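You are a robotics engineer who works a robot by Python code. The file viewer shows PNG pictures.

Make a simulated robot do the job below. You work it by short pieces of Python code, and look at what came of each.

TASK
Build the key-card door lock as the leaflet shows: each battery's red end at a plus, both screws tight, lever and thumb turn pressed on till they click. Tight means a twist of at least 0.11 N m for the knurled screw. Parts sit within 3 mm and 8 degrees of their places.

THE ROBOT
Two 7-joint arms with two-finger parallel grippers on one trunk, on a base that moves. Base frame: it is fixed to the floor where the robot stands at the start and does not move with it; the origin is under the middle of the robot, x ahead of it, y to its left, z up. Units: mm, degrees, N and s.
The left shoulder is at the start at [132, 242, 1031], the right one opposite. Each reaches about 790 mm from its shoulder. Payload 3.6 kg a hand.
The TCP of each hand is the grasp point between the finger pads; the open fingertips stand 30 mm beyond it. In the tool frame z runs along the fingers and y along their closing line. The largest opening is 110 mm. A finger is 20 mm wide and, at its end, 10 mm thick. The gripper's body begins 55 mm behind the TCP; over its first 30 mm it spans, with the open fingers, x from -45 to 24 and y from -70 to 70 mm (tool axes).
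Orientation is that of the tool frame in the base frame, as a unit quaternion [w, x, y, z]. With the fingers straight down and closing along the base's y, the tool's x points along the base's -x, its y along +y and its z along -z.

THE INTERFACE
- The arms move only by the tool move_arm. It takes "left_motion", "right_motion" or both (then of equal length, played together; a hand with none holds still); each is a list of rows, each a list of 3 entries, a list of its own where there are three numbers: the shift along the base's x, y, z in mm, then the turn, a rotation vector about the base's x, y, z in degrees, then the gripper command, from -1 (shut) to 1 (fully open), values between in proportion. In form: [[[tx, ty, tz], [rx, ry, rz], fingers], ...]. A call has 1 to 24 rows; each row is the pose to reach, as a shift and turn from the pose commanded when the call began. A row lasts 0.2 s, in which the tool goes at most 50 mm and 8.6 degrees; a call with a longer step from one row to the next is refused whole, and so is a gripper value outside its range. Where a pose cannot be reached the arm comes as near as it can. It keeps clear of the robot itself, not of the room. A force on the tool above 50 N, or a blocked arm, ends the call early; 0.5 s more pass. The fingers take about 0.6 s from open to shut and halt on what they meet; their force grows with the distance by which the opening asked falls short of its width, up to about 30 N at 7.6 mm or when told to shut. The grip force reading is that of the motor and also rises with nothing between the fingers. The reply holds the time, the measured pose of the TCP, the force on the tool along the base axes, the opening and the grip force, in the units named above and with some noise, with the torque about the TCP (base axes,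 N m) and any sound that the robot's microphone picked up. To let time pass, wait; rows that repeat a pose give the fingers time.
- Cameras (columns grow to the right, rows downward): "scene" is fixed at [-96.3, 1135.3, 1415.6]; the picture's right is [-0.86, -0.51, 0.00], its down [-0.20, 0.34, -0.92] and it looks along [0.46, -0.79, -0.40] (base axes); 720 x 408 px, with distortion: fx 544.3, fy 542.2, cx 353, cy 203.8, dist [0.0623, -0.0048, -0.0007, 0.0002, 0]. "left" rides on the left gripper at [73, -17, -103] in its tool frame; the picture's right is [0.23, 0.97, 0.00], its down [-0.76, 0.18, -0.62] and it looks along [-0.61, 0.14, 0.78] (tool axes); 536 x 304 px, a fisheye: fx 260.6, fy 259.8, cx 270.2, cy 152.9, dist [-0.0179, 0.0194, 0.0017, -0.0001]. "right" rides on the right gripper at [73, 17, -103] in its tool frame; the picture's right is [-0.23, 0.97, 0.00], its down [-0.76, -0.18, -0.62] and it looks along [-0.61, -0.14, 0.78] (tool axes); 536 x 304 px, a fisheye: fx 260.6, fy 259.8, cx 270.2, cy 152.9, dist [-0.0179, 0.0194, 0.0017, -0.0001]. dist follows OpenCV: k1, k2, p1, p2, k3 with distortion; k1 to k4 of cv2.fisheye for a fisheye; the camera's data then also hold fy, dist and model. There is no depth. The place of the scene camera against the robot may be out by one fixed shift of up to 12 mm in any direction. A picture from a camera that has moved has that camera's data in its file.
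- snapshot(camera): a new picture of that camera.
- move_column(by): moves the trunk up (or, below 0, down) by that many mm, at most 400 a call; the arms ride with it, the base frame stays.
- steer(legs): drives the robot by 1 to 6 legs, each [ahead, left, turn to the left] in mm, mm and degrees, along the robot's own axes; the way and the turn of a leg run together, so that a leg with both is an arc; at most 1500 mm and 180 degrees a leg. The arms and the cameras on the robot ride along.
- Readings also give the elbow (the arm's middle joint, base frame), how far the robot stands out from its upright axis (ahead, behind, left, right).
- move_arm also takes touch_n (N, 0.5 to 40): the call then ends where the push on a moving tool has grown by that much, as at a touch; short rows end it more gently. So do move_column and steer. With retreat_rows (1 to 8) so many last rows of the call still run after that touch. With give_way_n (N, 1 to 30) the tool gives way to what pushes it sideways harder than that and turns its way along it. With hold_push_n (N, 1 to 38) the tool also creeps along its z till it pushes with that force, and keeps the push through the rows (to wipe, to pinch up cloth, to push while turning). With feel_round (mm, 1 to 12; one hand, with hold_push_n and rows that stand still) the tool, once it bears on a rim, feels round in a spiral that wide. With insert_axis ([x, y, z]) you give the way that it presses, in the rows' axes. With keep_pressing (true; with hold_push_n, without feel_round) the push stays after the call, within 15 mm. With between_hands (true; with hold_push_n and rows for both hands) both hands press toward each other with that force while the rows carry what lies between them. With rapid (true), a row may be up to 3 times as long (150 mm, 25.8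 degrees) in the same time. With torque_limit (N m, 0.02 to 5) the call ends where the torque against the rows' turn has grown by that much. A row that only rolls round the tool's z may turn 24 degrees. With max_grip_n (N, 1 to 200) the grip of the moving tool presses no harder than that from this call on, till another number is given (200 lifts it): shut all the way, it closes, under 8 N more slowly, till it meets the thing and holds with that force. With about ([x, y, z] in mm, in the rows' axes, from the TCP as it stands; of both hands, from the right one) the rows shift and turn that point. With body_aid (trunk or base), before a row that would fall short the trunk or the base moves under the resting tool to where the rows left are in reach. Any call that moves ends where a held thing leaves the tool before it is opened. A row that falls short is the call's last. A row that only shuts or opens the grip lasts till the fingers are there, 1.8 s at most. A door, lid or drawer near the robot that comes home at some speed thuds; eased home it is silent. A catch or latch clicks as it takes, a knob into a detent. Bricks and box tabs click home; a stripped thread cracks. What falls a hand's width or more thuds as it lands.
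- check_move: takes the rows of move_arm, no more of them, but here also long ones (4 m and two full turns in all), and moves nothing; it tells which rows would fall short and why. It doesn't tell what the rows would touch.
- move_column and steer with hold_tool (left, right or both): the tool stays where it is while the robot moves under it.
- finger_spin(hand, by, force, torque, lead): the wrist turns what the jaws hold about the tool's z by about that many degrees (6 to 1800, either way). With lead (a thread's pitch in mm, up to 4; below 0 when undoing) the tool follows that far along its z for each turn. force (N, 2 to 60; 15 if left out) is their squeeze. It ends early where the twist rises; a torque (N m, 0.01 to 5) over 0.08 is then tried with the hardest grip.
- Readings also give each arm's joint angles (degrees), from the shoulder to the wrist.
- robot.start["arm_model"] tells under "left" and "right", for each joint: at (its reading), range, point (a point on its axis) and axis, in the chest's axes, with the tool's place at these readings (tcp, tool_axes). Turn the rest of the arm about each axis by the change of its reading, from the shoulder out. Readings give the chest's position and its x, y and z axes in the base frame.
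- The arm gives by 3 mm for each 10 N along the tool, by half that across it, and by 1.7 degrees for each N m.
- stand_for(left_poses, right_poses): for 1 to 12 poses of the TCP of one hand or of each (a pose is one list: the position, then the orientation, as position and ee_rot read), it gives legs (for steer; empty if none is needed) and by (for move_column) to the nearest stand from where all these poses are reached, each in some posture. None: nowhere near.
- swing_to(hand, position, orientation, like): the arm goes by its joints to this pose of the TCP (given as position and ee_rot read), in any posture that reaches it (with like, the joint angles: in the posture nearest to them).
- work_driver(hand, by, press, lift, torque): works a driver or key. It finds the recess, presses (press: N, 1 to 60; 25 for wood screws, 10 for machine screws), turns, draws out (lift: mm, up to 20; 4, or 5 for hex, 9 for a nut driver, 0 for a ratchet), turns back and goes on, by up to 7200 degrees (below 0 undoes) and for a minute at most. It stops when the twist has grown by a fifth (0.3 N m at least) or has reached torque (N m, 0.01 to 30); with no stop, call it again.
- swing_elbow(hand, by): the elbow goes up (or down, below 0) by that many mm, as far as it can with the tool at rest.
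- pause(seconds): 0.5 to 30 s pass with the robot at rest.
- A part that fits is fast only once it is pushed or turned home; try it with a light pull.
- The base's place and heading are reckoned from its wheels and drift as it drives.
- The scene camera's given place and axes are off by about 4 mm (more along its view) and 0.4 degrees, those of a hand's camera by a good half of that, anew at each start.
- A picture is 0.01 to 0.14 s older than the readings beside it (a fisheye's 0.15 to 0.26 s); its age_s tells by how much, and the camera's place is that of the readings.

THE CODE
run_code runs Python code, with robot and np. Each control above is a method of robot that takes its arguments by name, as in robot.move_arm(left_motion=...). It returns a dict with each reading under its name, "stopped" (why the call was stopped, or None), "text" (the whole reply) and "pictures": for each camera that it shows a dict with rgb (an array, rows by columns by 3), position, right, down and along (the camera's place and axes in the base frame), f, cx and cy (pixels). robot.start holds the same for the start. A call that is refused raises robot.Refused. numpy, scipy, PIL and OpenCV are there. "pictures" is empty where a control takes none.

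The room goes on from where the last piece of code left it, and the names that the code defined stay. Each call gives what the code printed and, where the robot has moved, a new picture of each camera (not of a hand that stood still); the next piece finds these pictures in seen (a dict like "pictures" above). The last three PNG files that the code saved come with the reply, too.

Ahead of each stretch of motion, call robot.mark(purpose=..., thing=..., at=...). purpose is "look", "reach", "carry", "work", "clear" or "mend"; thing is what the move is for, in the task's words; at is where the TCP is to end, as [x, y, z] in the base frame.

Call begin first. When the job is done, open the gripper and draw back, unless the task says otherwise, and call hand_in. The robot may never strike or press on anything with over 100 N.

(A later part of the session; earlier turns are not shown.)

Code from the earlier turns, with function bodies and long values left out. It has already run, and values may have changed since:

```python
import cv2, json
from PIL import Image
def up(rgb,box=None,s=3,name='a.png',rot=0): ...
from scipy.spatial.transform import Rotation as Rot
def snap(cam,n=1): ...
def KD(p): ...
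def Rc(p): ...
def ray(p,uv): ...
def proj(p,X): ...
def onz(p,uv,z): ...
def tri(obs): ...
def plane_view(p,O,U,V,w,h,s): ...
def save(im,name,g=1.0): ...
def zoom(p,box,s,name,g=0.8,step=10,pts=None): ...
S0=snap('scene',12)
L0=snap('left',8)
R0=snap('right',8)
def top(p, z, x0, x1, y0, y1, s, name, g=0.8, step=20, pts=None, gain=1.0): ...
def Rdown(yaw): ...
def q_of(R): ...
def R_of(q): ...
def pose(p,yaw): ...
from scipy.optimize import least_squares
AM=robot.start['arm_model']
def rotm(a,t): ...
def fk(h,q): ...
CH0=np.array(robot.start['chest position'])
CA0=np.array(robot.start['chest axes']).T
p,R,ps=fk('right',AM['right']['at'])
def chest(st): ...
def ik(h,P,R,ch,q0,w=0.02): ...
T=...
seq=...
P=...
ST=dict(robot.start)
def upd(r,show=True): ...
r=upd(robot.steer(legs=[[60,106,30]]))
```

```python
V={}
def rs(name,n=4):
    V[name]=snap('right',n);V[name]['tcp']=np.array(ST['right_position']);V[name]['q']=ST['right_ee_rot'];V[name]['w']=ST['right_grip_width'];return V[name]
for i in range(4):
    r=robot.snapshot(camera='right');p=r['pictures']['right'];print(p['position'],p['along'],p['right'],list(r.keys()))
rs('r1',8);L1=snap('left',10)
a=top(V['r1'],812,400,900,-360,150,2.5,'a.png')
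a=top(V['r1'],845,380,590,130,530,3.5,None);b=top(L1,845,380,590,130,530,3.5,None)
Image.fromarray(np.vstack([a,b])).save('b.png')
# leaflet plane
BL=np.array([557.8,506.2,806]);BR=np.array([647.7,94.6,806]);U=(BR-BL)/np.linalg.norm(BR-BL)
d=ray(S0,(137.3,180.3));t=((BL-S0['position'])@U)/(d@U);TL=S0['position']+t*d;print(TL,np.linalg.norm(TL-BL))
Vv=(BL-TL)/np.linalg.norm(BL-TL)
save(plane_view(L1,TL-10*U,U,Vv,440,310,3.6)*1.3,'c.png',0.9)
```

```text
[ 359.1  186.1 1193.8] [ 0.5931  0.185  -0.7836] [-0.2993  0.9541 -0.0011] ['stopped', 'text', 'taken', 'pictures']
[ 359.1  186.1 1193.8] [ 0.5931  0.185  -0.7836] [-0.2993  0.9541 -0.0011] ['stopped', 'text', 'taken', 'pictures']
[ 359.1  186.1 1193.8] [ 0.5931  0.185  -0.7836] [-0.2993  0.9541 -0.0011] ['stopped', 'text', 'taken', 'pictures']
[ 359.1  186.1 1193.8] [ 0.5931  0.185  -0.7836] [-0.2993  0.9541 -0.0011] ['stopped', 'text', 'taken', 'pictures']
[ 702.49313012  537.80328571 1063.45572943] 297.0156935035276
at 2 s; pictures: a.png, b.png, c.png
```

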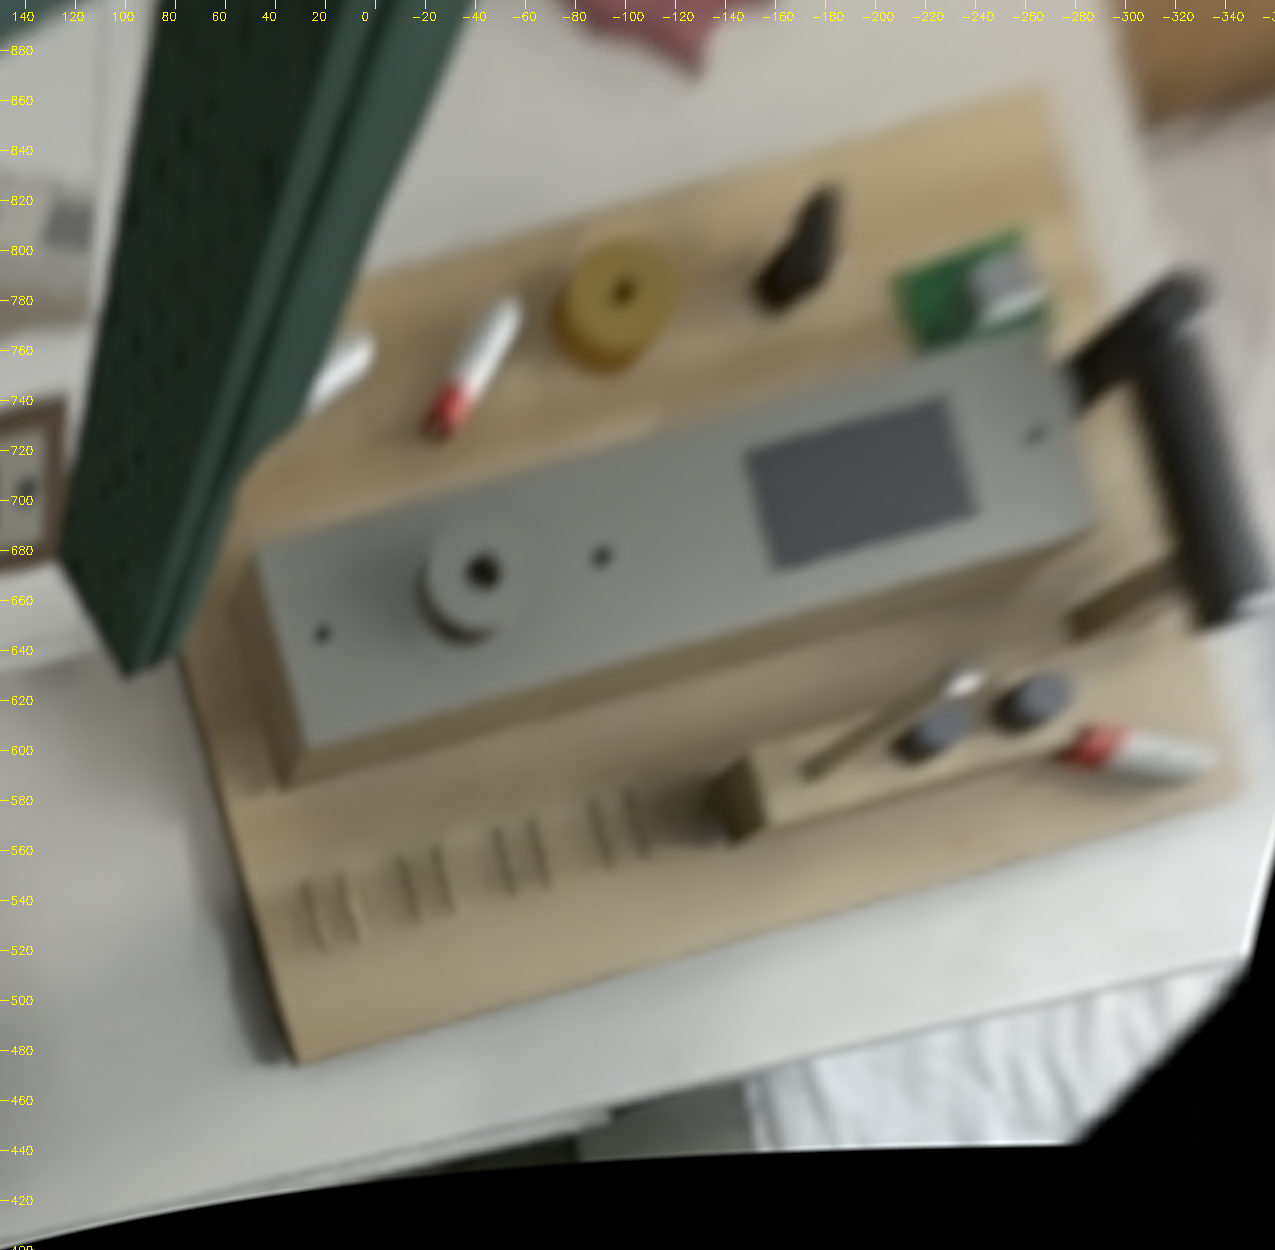

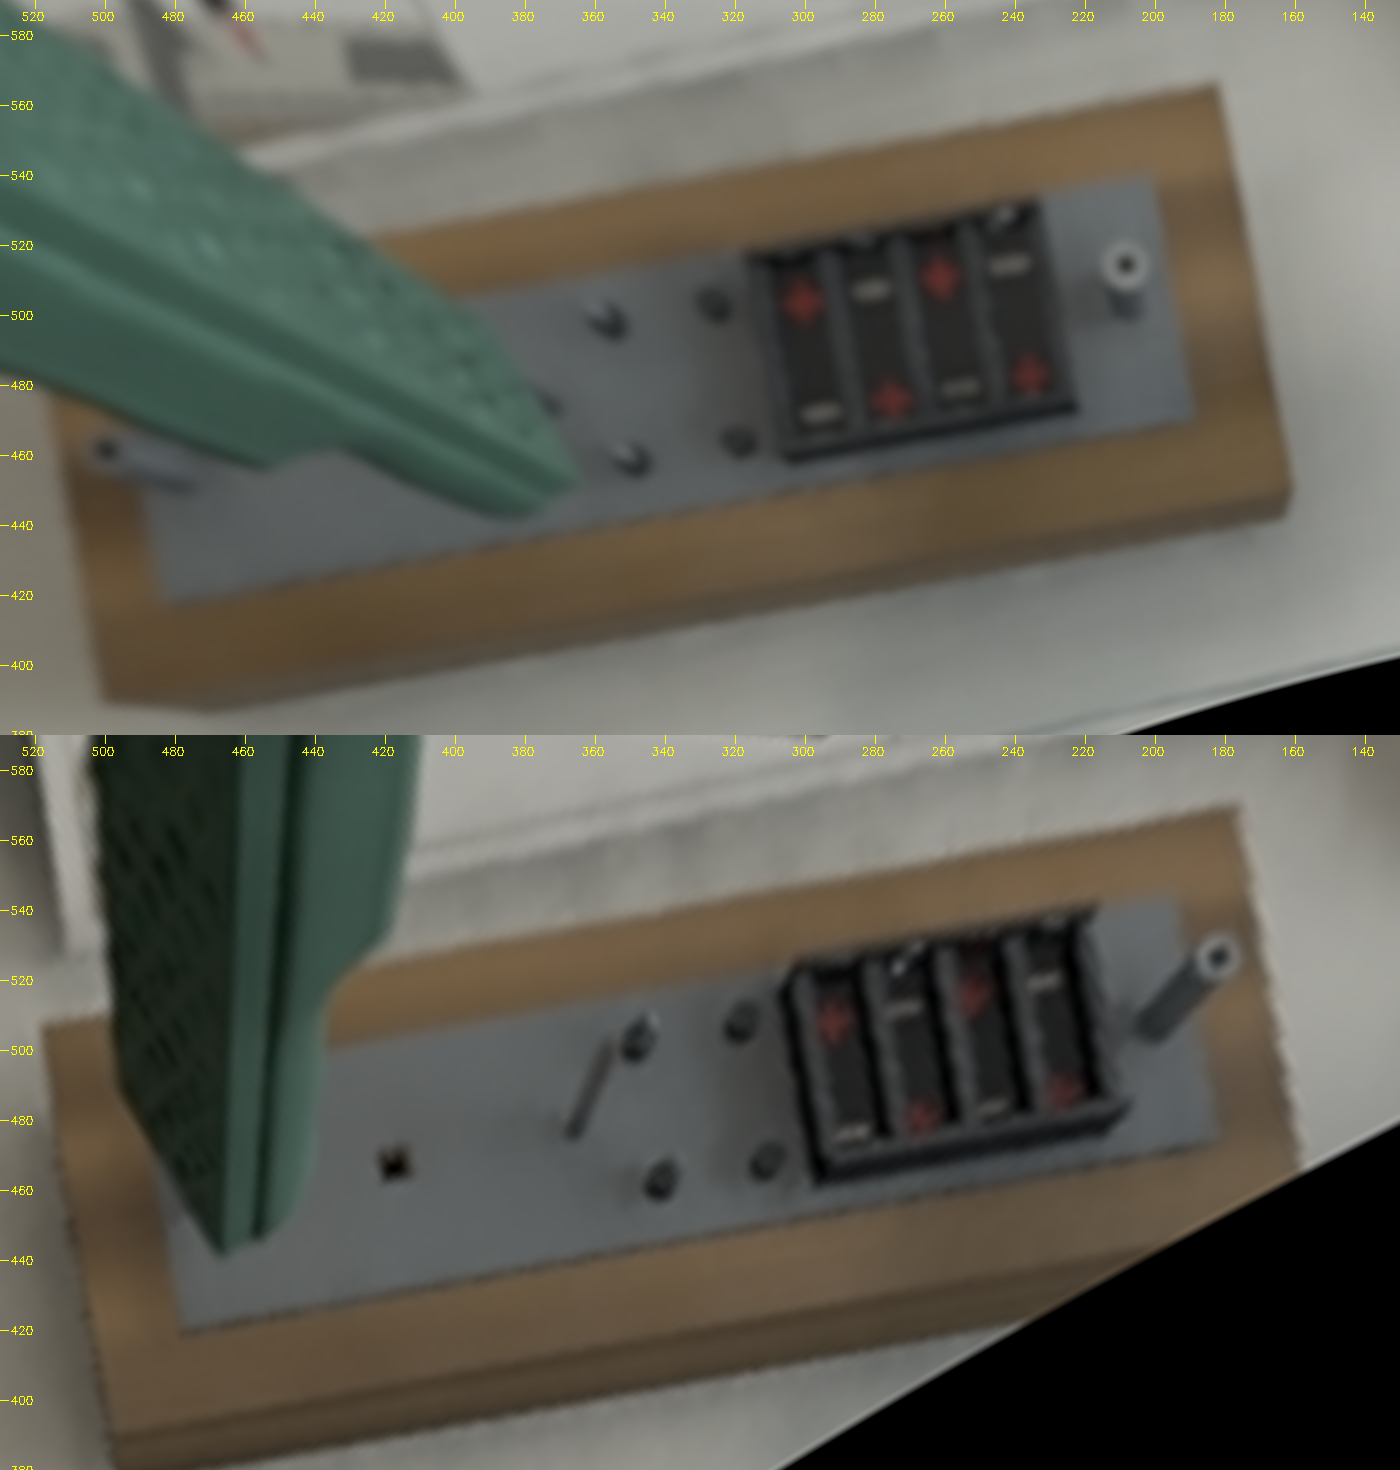

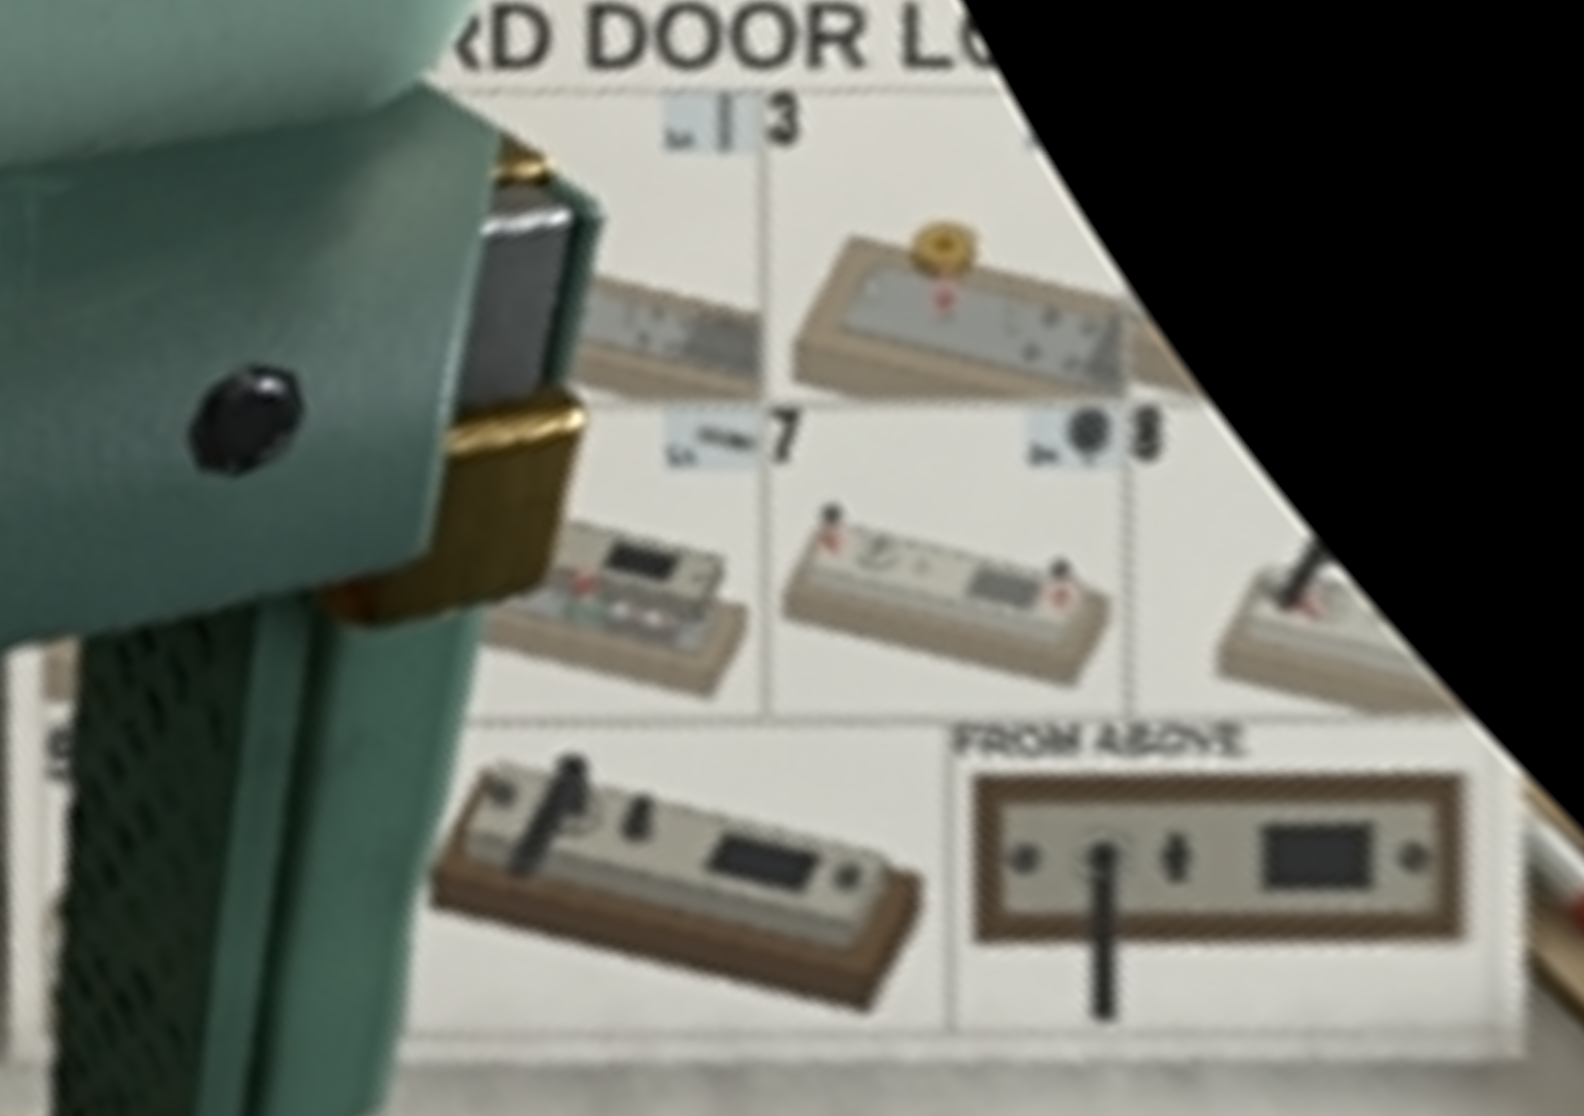

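```python
from scipy.interpolate import PchipInterpolator
RCT=np.array([[-0.2269,0.9739,0.0],[-0.7622,-0.1776,-0.6224],[-0.6062,-0.1412,0.7827]]).T
CMD={'p':np.array(ST['right_position'],float),'R':Rdown(30.55),'yaw':30.55,'w':110.}
def gcmd(w): return float(np.clip(2*w/110-1,-1,1))
def myaw(R=None):
    R=R_of(ST['right_ee_rot']) if R is None else R
    M=R.as_matrix();return np.degrees(np.arctan2(-M[1,0],-M[0,0])),np.degrees(M[0,2]),np.degrees(M[1,2])
def brief(r):
    extra=[l for l in r['text'].split('\n') if not l.startswith(('left_','right_','trunk','robot x','stands','chest','clock'))]
    print('t',r.get('clock'),'p',r['right_position'],'yaw,tilt',np.round(myaw(),2),'F',r['right_contact_force'],'M',r['right_moment'],'w',r['right_grip_width'],'gf',r['right_grasp_force'],'stop',r['stopped'],extra)
    print('    q',r['right_joint angles'],'el',r['right_elbow'],'chest',r['chest position'],[l for l in r['text'].split('\n') if l.startswith('right_') and 'mean' in l])
def plan(wps,vmax=45.,rmax=8.2,round_=25.,nmin=2):
    # wps: list of (pos,yaw,width); polyline with rounded corners, eased at both ends
    W=np.array([np.r_[CMD['p'],CMD['yaw'],CMD['w']]]+[np.r_[p,y,w] for p,y,w in wps],float)
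    d=np.maximum(np.maximum(np.linalg.norm(np.diff(W[:,:3],axis=0),axis=1),np.abs(np.diff(W[:,3]))*vmax/rmax),1e-3)
    pts=[W[0]]
    for i in range(1,len(W)-1):
        a=W[i]+(W[i-1]-W[i])*min(round_/d[i-1],.5);b=W[i]+(W[i+1]-W[i])*min(round_/d[i],.5)
        for t in np.linspace(0,1,9): pts.append((1-t)**2*a+2*t*(1-t)*W[i]+t*t*b)
    pts.append(W[-1]);pts=np.array(pts)
    s=np.r_[0,np.cumsum(np.maximum(np.maximum(np.linalg.norm(np.diff(pts[:,:3],axis=0),axis=1),np.abs(np.diff(pts[:,3]))*vmax/rmax),1e-6))]
    n=nmin
    while True:
        k=np.arange(n);v=np.minimum(1,np.minimum((k+1)/2.5,(n-k)/2.5));st=v/v.sum()*s[-1]
        if (st<=vmax*v+1e-9).all(): break
        n+=1
    ss=np.cumsum(st)
    return np.array([np.interp(ss,s,pts[:,j]) for j in range(5)]).T
def rows_of(path):
    return [[[float(a) for a in (x[:3]-CMD['p'])],[0.,0.,float(x[3]-CMD['yaw'])],gcmd(x[4])] for x in path]
def resync():
    CMD['p']=np.array(ST['right_position'],float);y=myaw()[0];CMD['yaw']=y+360*round((CMD['yaw']-y)/360)
def go(wps,vmax=45.,rmax=8.2,round_=25.,check=True,hold=0,nmin=2,**kw):
    path=plan(wps,vmax,rmax,round_,nmin)
    if hold: path=np.vstack([path]+[path[-1:]]*hold)
    for i in range(0,len(path),24):
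        seg=path[i:i+24];rows=rows_of(seg)
        if check:
            c=robot.check_move(right_motion=rows)
            if 'short' in c['text'] and not c['text'].lower().count('no row'): print('CHECK',c['text']);raise RuntimeError('check')
        r=upd(robot.move_arm(right_motion=rows,**kw),False);brief(r)
        CMD['p']=seg[-1,:3].copy();CMD['yaw']=seg[-1,3];CMD['w']=seg[-1,4]
        if r['stopped']: resync();break
    return r
path=plan([((545,5,1015),-25,110),((580,-159,955),-75,60)])
print(len(path));print(robot.check_move(right_motion=rows_of(path)))
```

```text
15
{'stopped': None, 'text': 'every row is in reach', 'every row is in reach': '', 'pictures': {}}
at 2 s; pictures: scene
```

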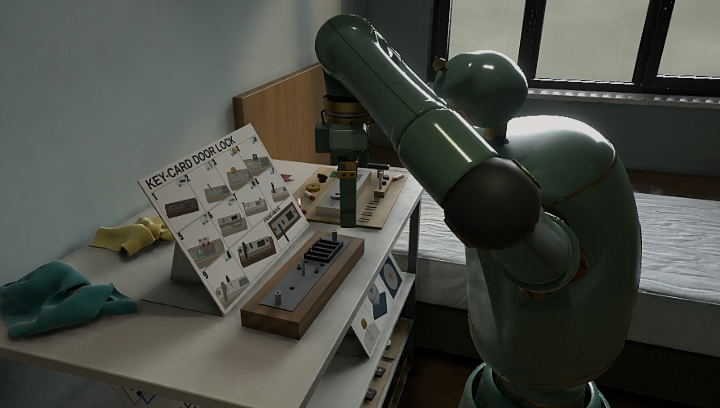

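```python
def go(wps,vmax=45.,rmax=8.2,round_=25.,check=True,hold=0,nmin=2,**kw):
    path=plan(wps,vmax,rmax,round_,nmin)
    if hold: path=np.vstack([path]+[path[-1:]]*hold)
    for i in range(0,len(path),24):
        seg=path[i:i+24];rows=rows_of(seg)
        if check:
            c=robot.check_move(right_motion=rows)
            if 'every row is in reach' not in c['text']: print('CHECK',c['text']);raise RuntimeError('check')
        r=upd(robot.move_arm(right_motion=rows,**kw),False);brief(r)
        CMD['p']=seg[-1,:3].copy();CMD['yaw']=seg[-1,3];CMD['w']=seg[-1,4]
        if r['stopped']: resync();break
    return r
robot.mark(purpose='reach',thing='spindle',at=[580,-159,895])
go([((535,5,1015),-25,110)]);rs('r2')
go([((580,-159,955),-75,70)]);rs('r3')
zoom(V['r2'],(0,0,536,230),3,'a.png',step=20);zoom(V['r3'],(0,0,536,230),3,'b.png',step=20)
```

```text
t 4.4 p [535.3, 2.5, 1014.0] yaw,tilt [-25.29  -0.15   0.39] F [0.0, 0.3, 0.1] M [-0.01, 0.02, 0.02] w 109.9 gf 0.1 stop None ["right joints allow a turn about the tool's z of: [310.0, -40.0]"]
    q [151.9, 80.4, -98.8, 126.8, -121.2, 146.7, -131.9] el [473.2, -251.7, 1084.7] chest [128.7, 175.1, 1036.1] []
t 7.1 p [578.6, -160.8, 954.8] yaw,tilt [-7.505e+01  5.000e-02  2.500e-01] F [-0.2, 0.7, -0.6] M [-0.01, -0.03, 0.0] w 69.5 gf 0.1 stop None ["right joints allow a turn about the tool's z of: [300.0, -60.0]"]
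    q [122.5, 106.4, -77.7, 117.9, -145.2, 152.9, -125.6] el [368.9, -321.4, 1021.0] chest [127.7, 175.9, 1036.1] []
at 7 s; pictures: scene, right, a.png, b.png
```

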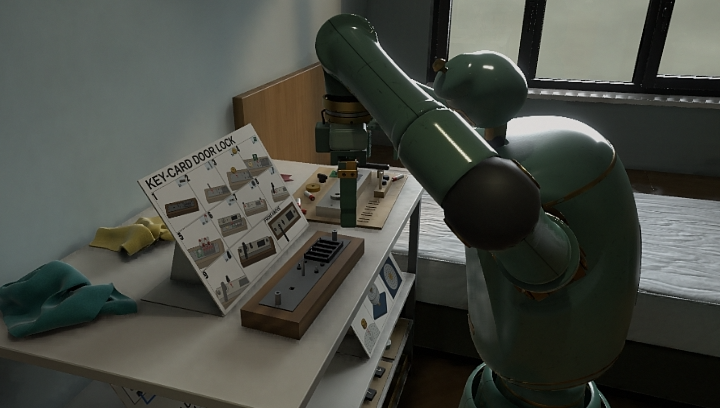

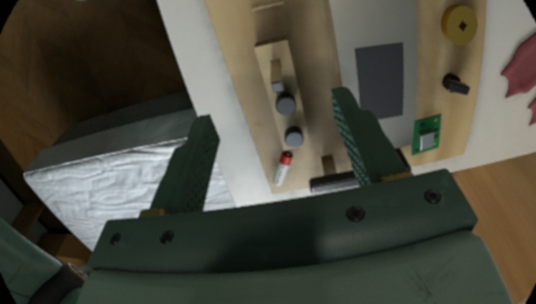

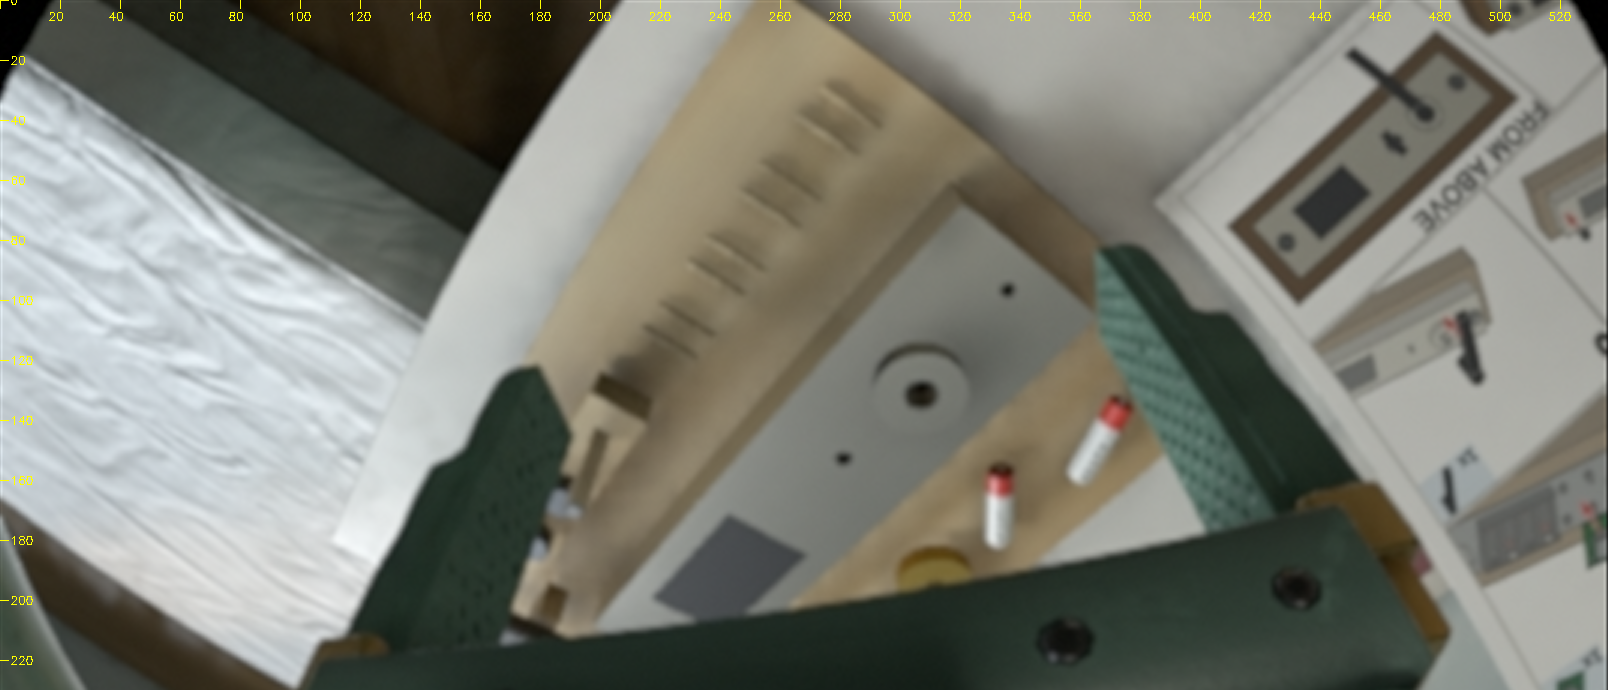

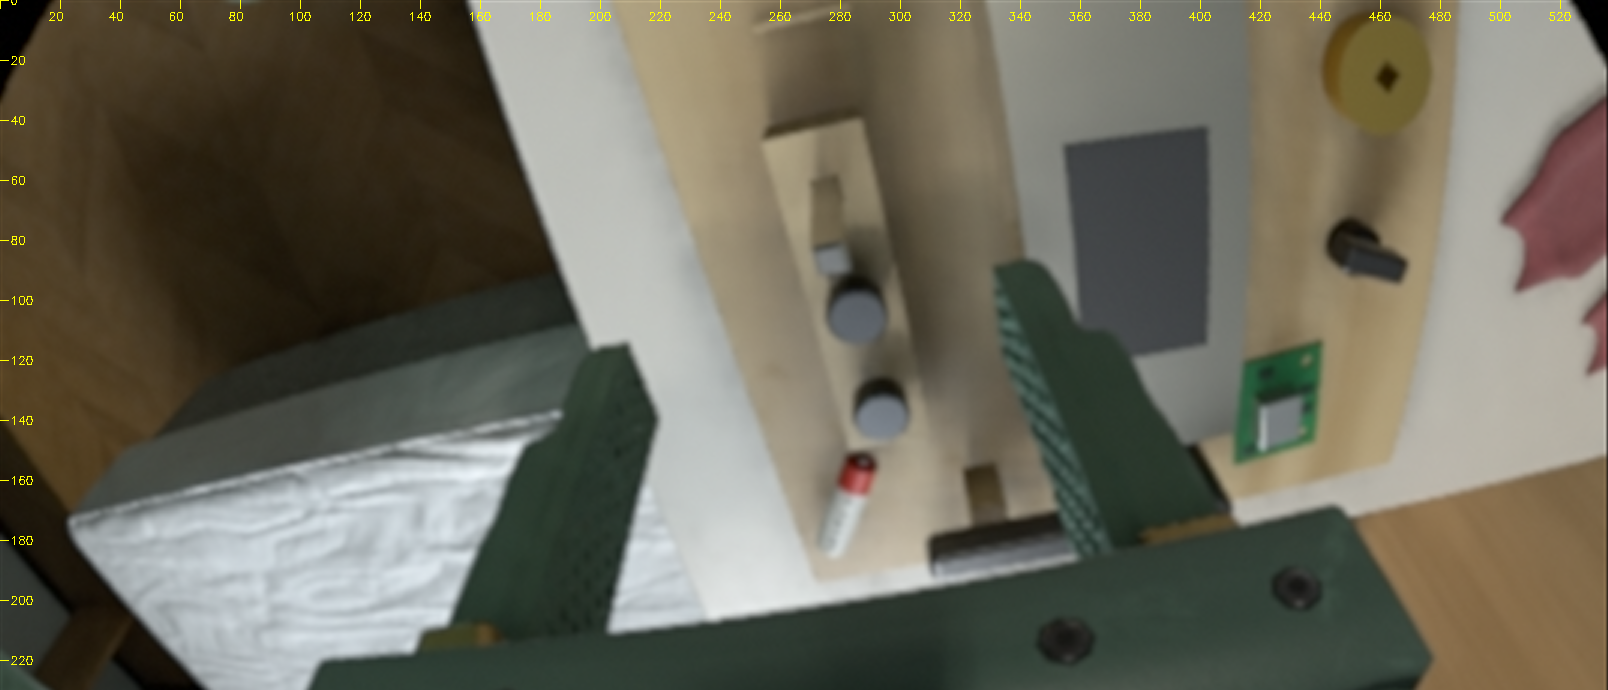

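```python
def toolpose(p):
    R=Rc(p)@RCT.T;R=Rot.from_matrix(R).as_matrix();return p['position']-R@np.array([73,17,-103.]),R
for k in V: 
    t,R=toolpose(V[k]);print(k,t.round(2),V[k]['tcp'],np.round(myaw(Rot.from_matrix(R)),2),np.round(myaw(R_of(V[k]['q'])),2))
def tipspts(p,w=None):
    t,R=toolpose(p);w=p['w'] if w is None else w
    return np.array([t+R@np.array([a,b*w/2,30]) for a in (10,0,-10) for b in (1,-1)])
p=V['r3']
zoom(p,(180,30,370,160),8,'a.png',pts=proj(p,tipspts(p)))
top(p,815,690,850,-300,-60,6,'b.png',step=10)
p=V['r2']
zoom(p,(160,60,400,215),6.5,'c.png',pts=proj(p,tipspts(p)))
```

```text
r1 [ 430.51  208.38 1090.69] [ 432.2  208.  1091. ] [30.53 -0.06 -0.09] [30.49  0.    0.  ]
r2 [ 534.09    2.55 1014.99] [ 535.3    2.5 1014. ] [-25.2   -0.18   0.29] [-25.29  -0.15   0.39]
r3 [ 578.87 -159.82  956.1 ] [ 578.6 -160.8  954.8] [-75.16  -0.     0.  ] [-7.505e+01  5.000e-02  2.500e-01]
at 7 s; pictures: a.png, b.png, c.png
```

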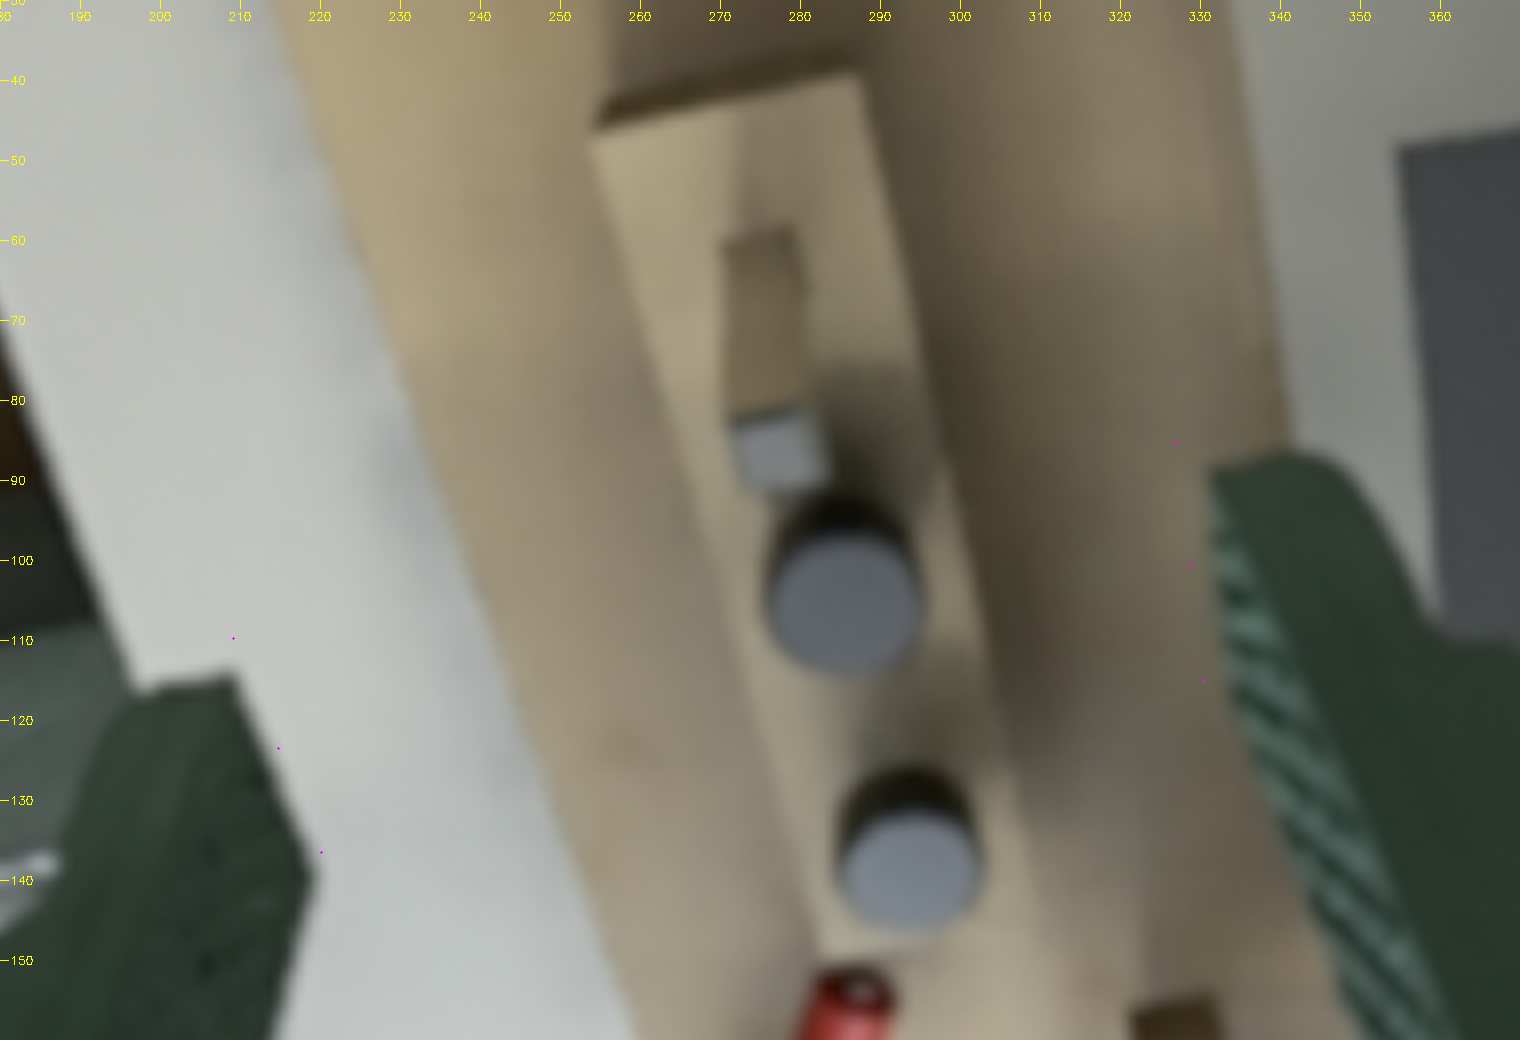

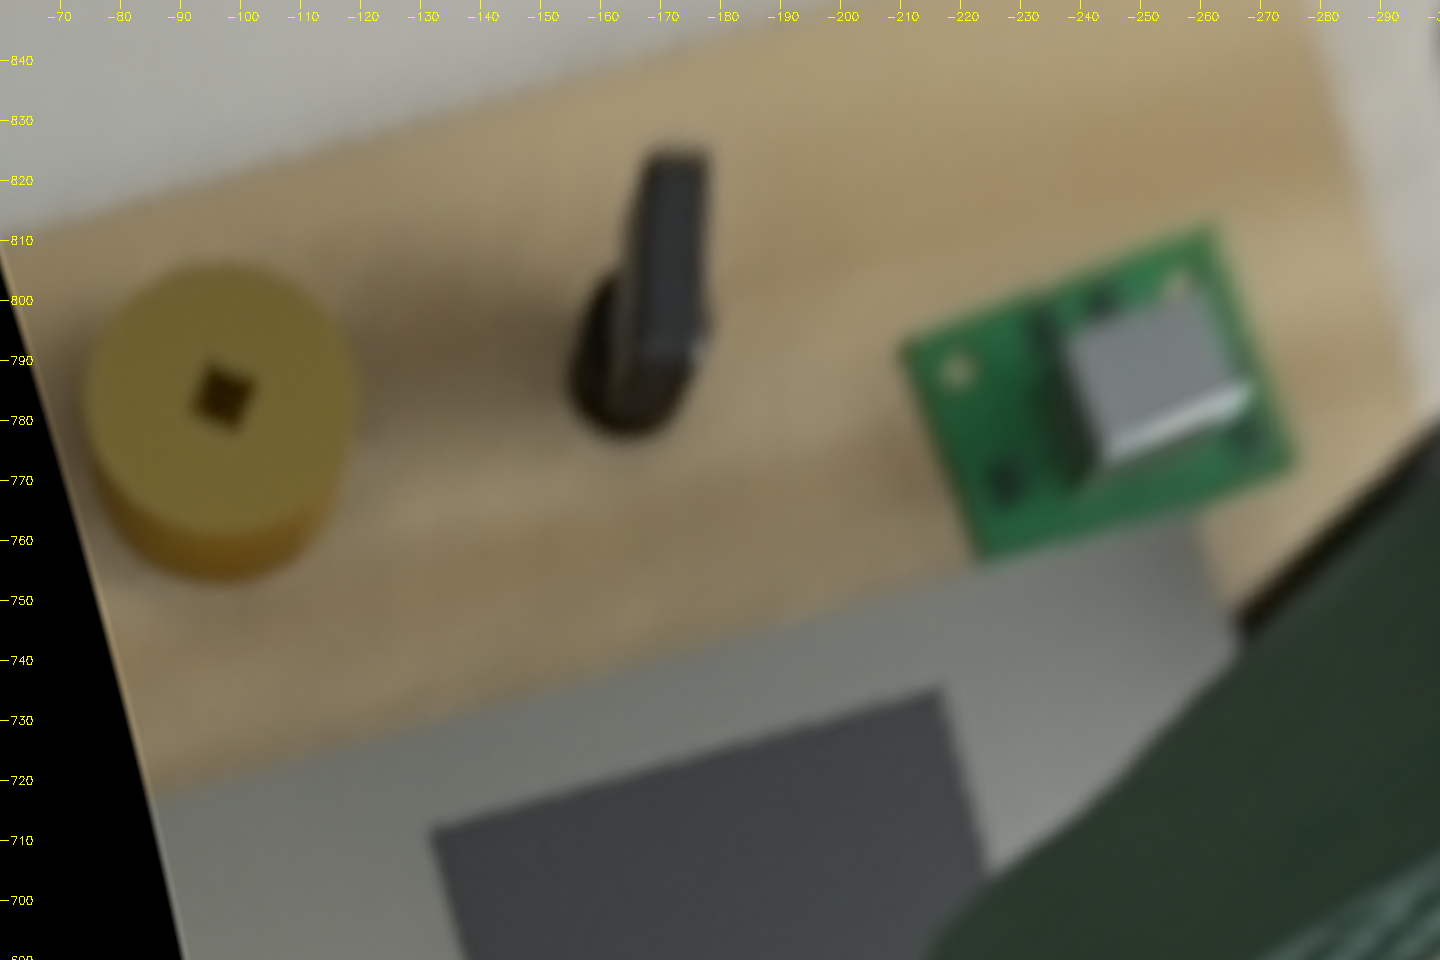

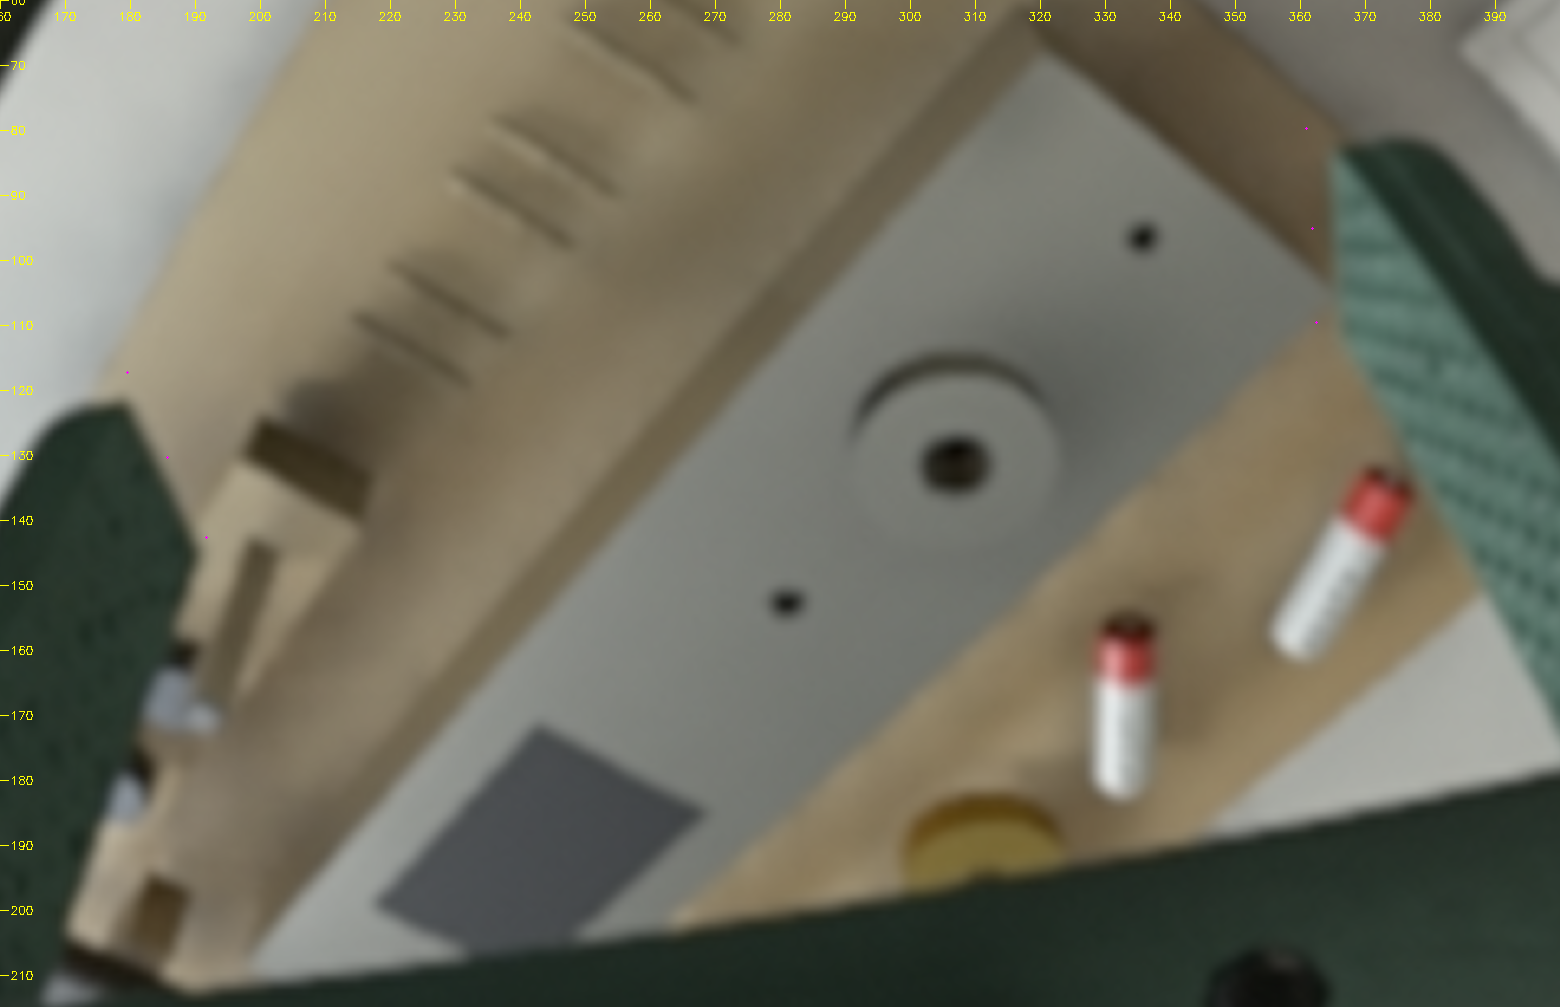

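```python
print(L1['position'],L1['along'],L1['right'])
for i in range(2):
    p=snap('left');print(p['position'],p['along'],p['right'])
print('seen',seen['right']['position'],seen['right']['along'],seen['right']['right'])
print('r3',V['r3']['position'],V['r3']['along'],V['r3']['right'])
p=snap('right');print(p['position'],p['along'],p['right'])
print('start',P['right']['position'] if isinstance(P,dict) else robot.start['pictures']['right']['position'],R0['position'],robot.start['pictures']['left']['position'],L0['position'])
print(ST['left_position'],ST['left_joint angles'],ST['left_ee_rot'],ST['robot x, y, heading'])
```

```text
[ 213.8  477.3 1237.4] [ 0.4493  0.4283 -0.784 ] [-0.6909  0.723  -0.0009]
[ 214.1  476.1 1236.7] [ 0.4503  0.4292 -0.7829] [-0.6919  0.722  -0.0022]
[ 214.1  476.1 1236.7] [ 0.4503  0.4292 -0.7829] [-0.6919  0.722  -0.0022]
seen [ 576.6  -84.9 1059.1] [ 0.0188 -0.6221 -0.7827] [0.9995 0.0301 0.    ]
r3 [ 576.6  -84.9 1059.1] [ 0.0188 -0.6221 -0.7827] [0.9995 0.0301 0.    ]
[ 576.6  -84.9 1059.1] [ 0.0188 -0.6221 -0.7827] [0.9995 0.0301 0.    ]
start [ 319.1 -109.4 1193.5] [ 319.1 -109.4 1193.5] [ 342.   215.9 1236.6] [ 342.   215.9 1236.6]
[269.6, 528.3, 1133.7] [161.7, 48.7, -99.4, 106.0, -101.3, 140.9, -172.5] [-0.001, -0.264, 0.964, 0.0] [28.2, 116.6, 30.6]
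at 7 s; pictures: none, as the robot has not moved
```

```python
def gray(p): return (p['rgb'].astype(np.float32)@np.float32([.3,.5,.2]))
def blob(p,uv,r=4,dark=True,it=4):
    g=gray(p);uv=np.array(uv,float);s=4
    for _ in range(it):
        a=np.arange(-r*s,r*s+1)/s;X,Y=np.meshgrid(a,a)
        im=cv2.remap(g,(X+uv[0]).astype(np.float32),(Y+uv[1]).astype(np.float32),cv2.INTER_CUBIC)
        if dark: im=-im
        rr=np.hypot(X,Y);bg=np.median(im[(rr>r*.8)&(rr<=r)]);pk=im[rr<r*.7].max()
        w=np.clip(im-(bg+.35*(pk-bg)),0,None)*(rr<=r)
        uv=uv+[(w*X).sum()/w.sum(),(w*Y).sum()/w.sum()]
    return uv
def corner(p,uv,w=4):
    c=np.float32([[uv]]);cv2.cornerSubPix(gray(p),c,(w,w),(1,1),(3,40,.001));return c[0,0].astype(float)
def mosaic(items,name,r=12,s=10,cols=6,g=0.7):
    tiles=[]
    for it in items:
        p,uv,lab=it[:3]
        M=np.array([[s,0,-(uv[0]-r)*s],[0,s,-(uv[1]-r)*s]],float)
        im=cv2.warpAffine(p['rgb'].astype(np.float32),M,(2*r*s,2*r*s),flags=cv2.INTER_CUBIC)
        im=np.clip(255*(np.clip(im,0,255)/255)**g,0,255).astype(np.uint8)
        cv2.drawMarker(im,(r*s,r*s),(255,0,255),cv2.MARKER_CROSS,10,1);cv2.putText(im,lab+' %.1f,%.1f'%tuple(uv),(3,12),0,.4,(255,255,0),1);tiles.append(im)
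    while len(tiles)%cols: tiles.append(np.zeros_like(tiles[0]))
    Image.fromarray(np.vstack([np.hstack(tiles[i:i+cols]) for i in range(0,len(tiles),cols)])).save(name)
OBS={}
def ob(f,v,uv,kind=None,r=4):
    p=V[v]
    if kind=='d': uv=blob(p,uv,r)
    elif kind=='b': uv=blob(p,uv,r,False)
    elif kind=='c': uv=corner(p,uv,r)
    OBS.setdefault(f,{})[v]=np.array(uv,float);return (p,OBS[f][v],f+' '+v)
p1=lambda x,y:proj(V['r1'],[x,y,812])
it=[ob('cL','r1',p1(646.4,21),'d',3),ob('cL','r2',(335.8,96.6),'d',5),
ob('cT','r1',p1(677.5,-90.6),'d',3),ob('cT','r2',(281,152.6),'d',5),
ob('cB','r1',p1(671.3,-43.5),'d',5),ob('cB','r2',(307,131.5),'d',8),
ob('pad_nl','r1',p1(671,-159.5),'c',3),ob('pad_nl','r2',(243,171.3),'c'),ob('pad_nl','r3',(354.5,48.3),'c'),
ob('pad_fl','r1',p1(718.5,-147.5),'c',3),ob('pad_fl','r2',(268.7,185),'c'),ob('pad_fl','r3',(402.3,42.3),'c'),
ob('pad_nr','r1',p1(694.5,-241),'c',3),ob('pad_nr','r2',(217.3,199.2),'c'),
ob('pad_fr','r1',p1(742,-229),'c',3),ob('pad_fr','r3',(402.3,114.3),'c'),
ob('spin','r1',p1(627,-235),'b',3),ob('spin','r2',(191.2,170.6)),ob('spin','r3',(277.2,86.6)),
ob('spin_b','r1',p1(589,-173)),ob('spin_b','r2',(200.5,143.2)),ob('spin_b','r3',(274.8,59.2)),
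ob('disc','r1',p1(783.5,-99.5),'d',3),ob('disc','r3',(462.3,25.5),'d',7),
ob('scr2','r1',p1(621,-266.5)),ob('scr2','r3',(293.7,138.7)),
ob('scr1','r1',p1(608.5,-226.5)),ob('scr1','r3',(285.6,105.5)),
ob('blk_nl','r1',p1(569.5,-156)),ob('blk_nl','r2',(197.5,130.5)),ob('blk_nl','r3',(253.7,46.7)),
ob('blk_fl','r1',p1(598,-149.5)),ob('blk_fl','r2',(215.8,140)),ob('blk_fl','r3',(287.5,39)),
ob('cov_nl','r1',p1(601,26.5)),ob('cov_nl','r2',(320.3,67.8)),
ob('thumbp','r1',proj(V['r1'],[0,0,0])*0+np.array([238,157.5]),'d',5),ob('thumbp','r2',(464.5,47.5),'d',7),
]
mosaic(it,'a.png')
zoom(V['r1'],(160,110,400,215),6,'b.png')
```

```text
at 7 s; pictures: a.png, b.png
```

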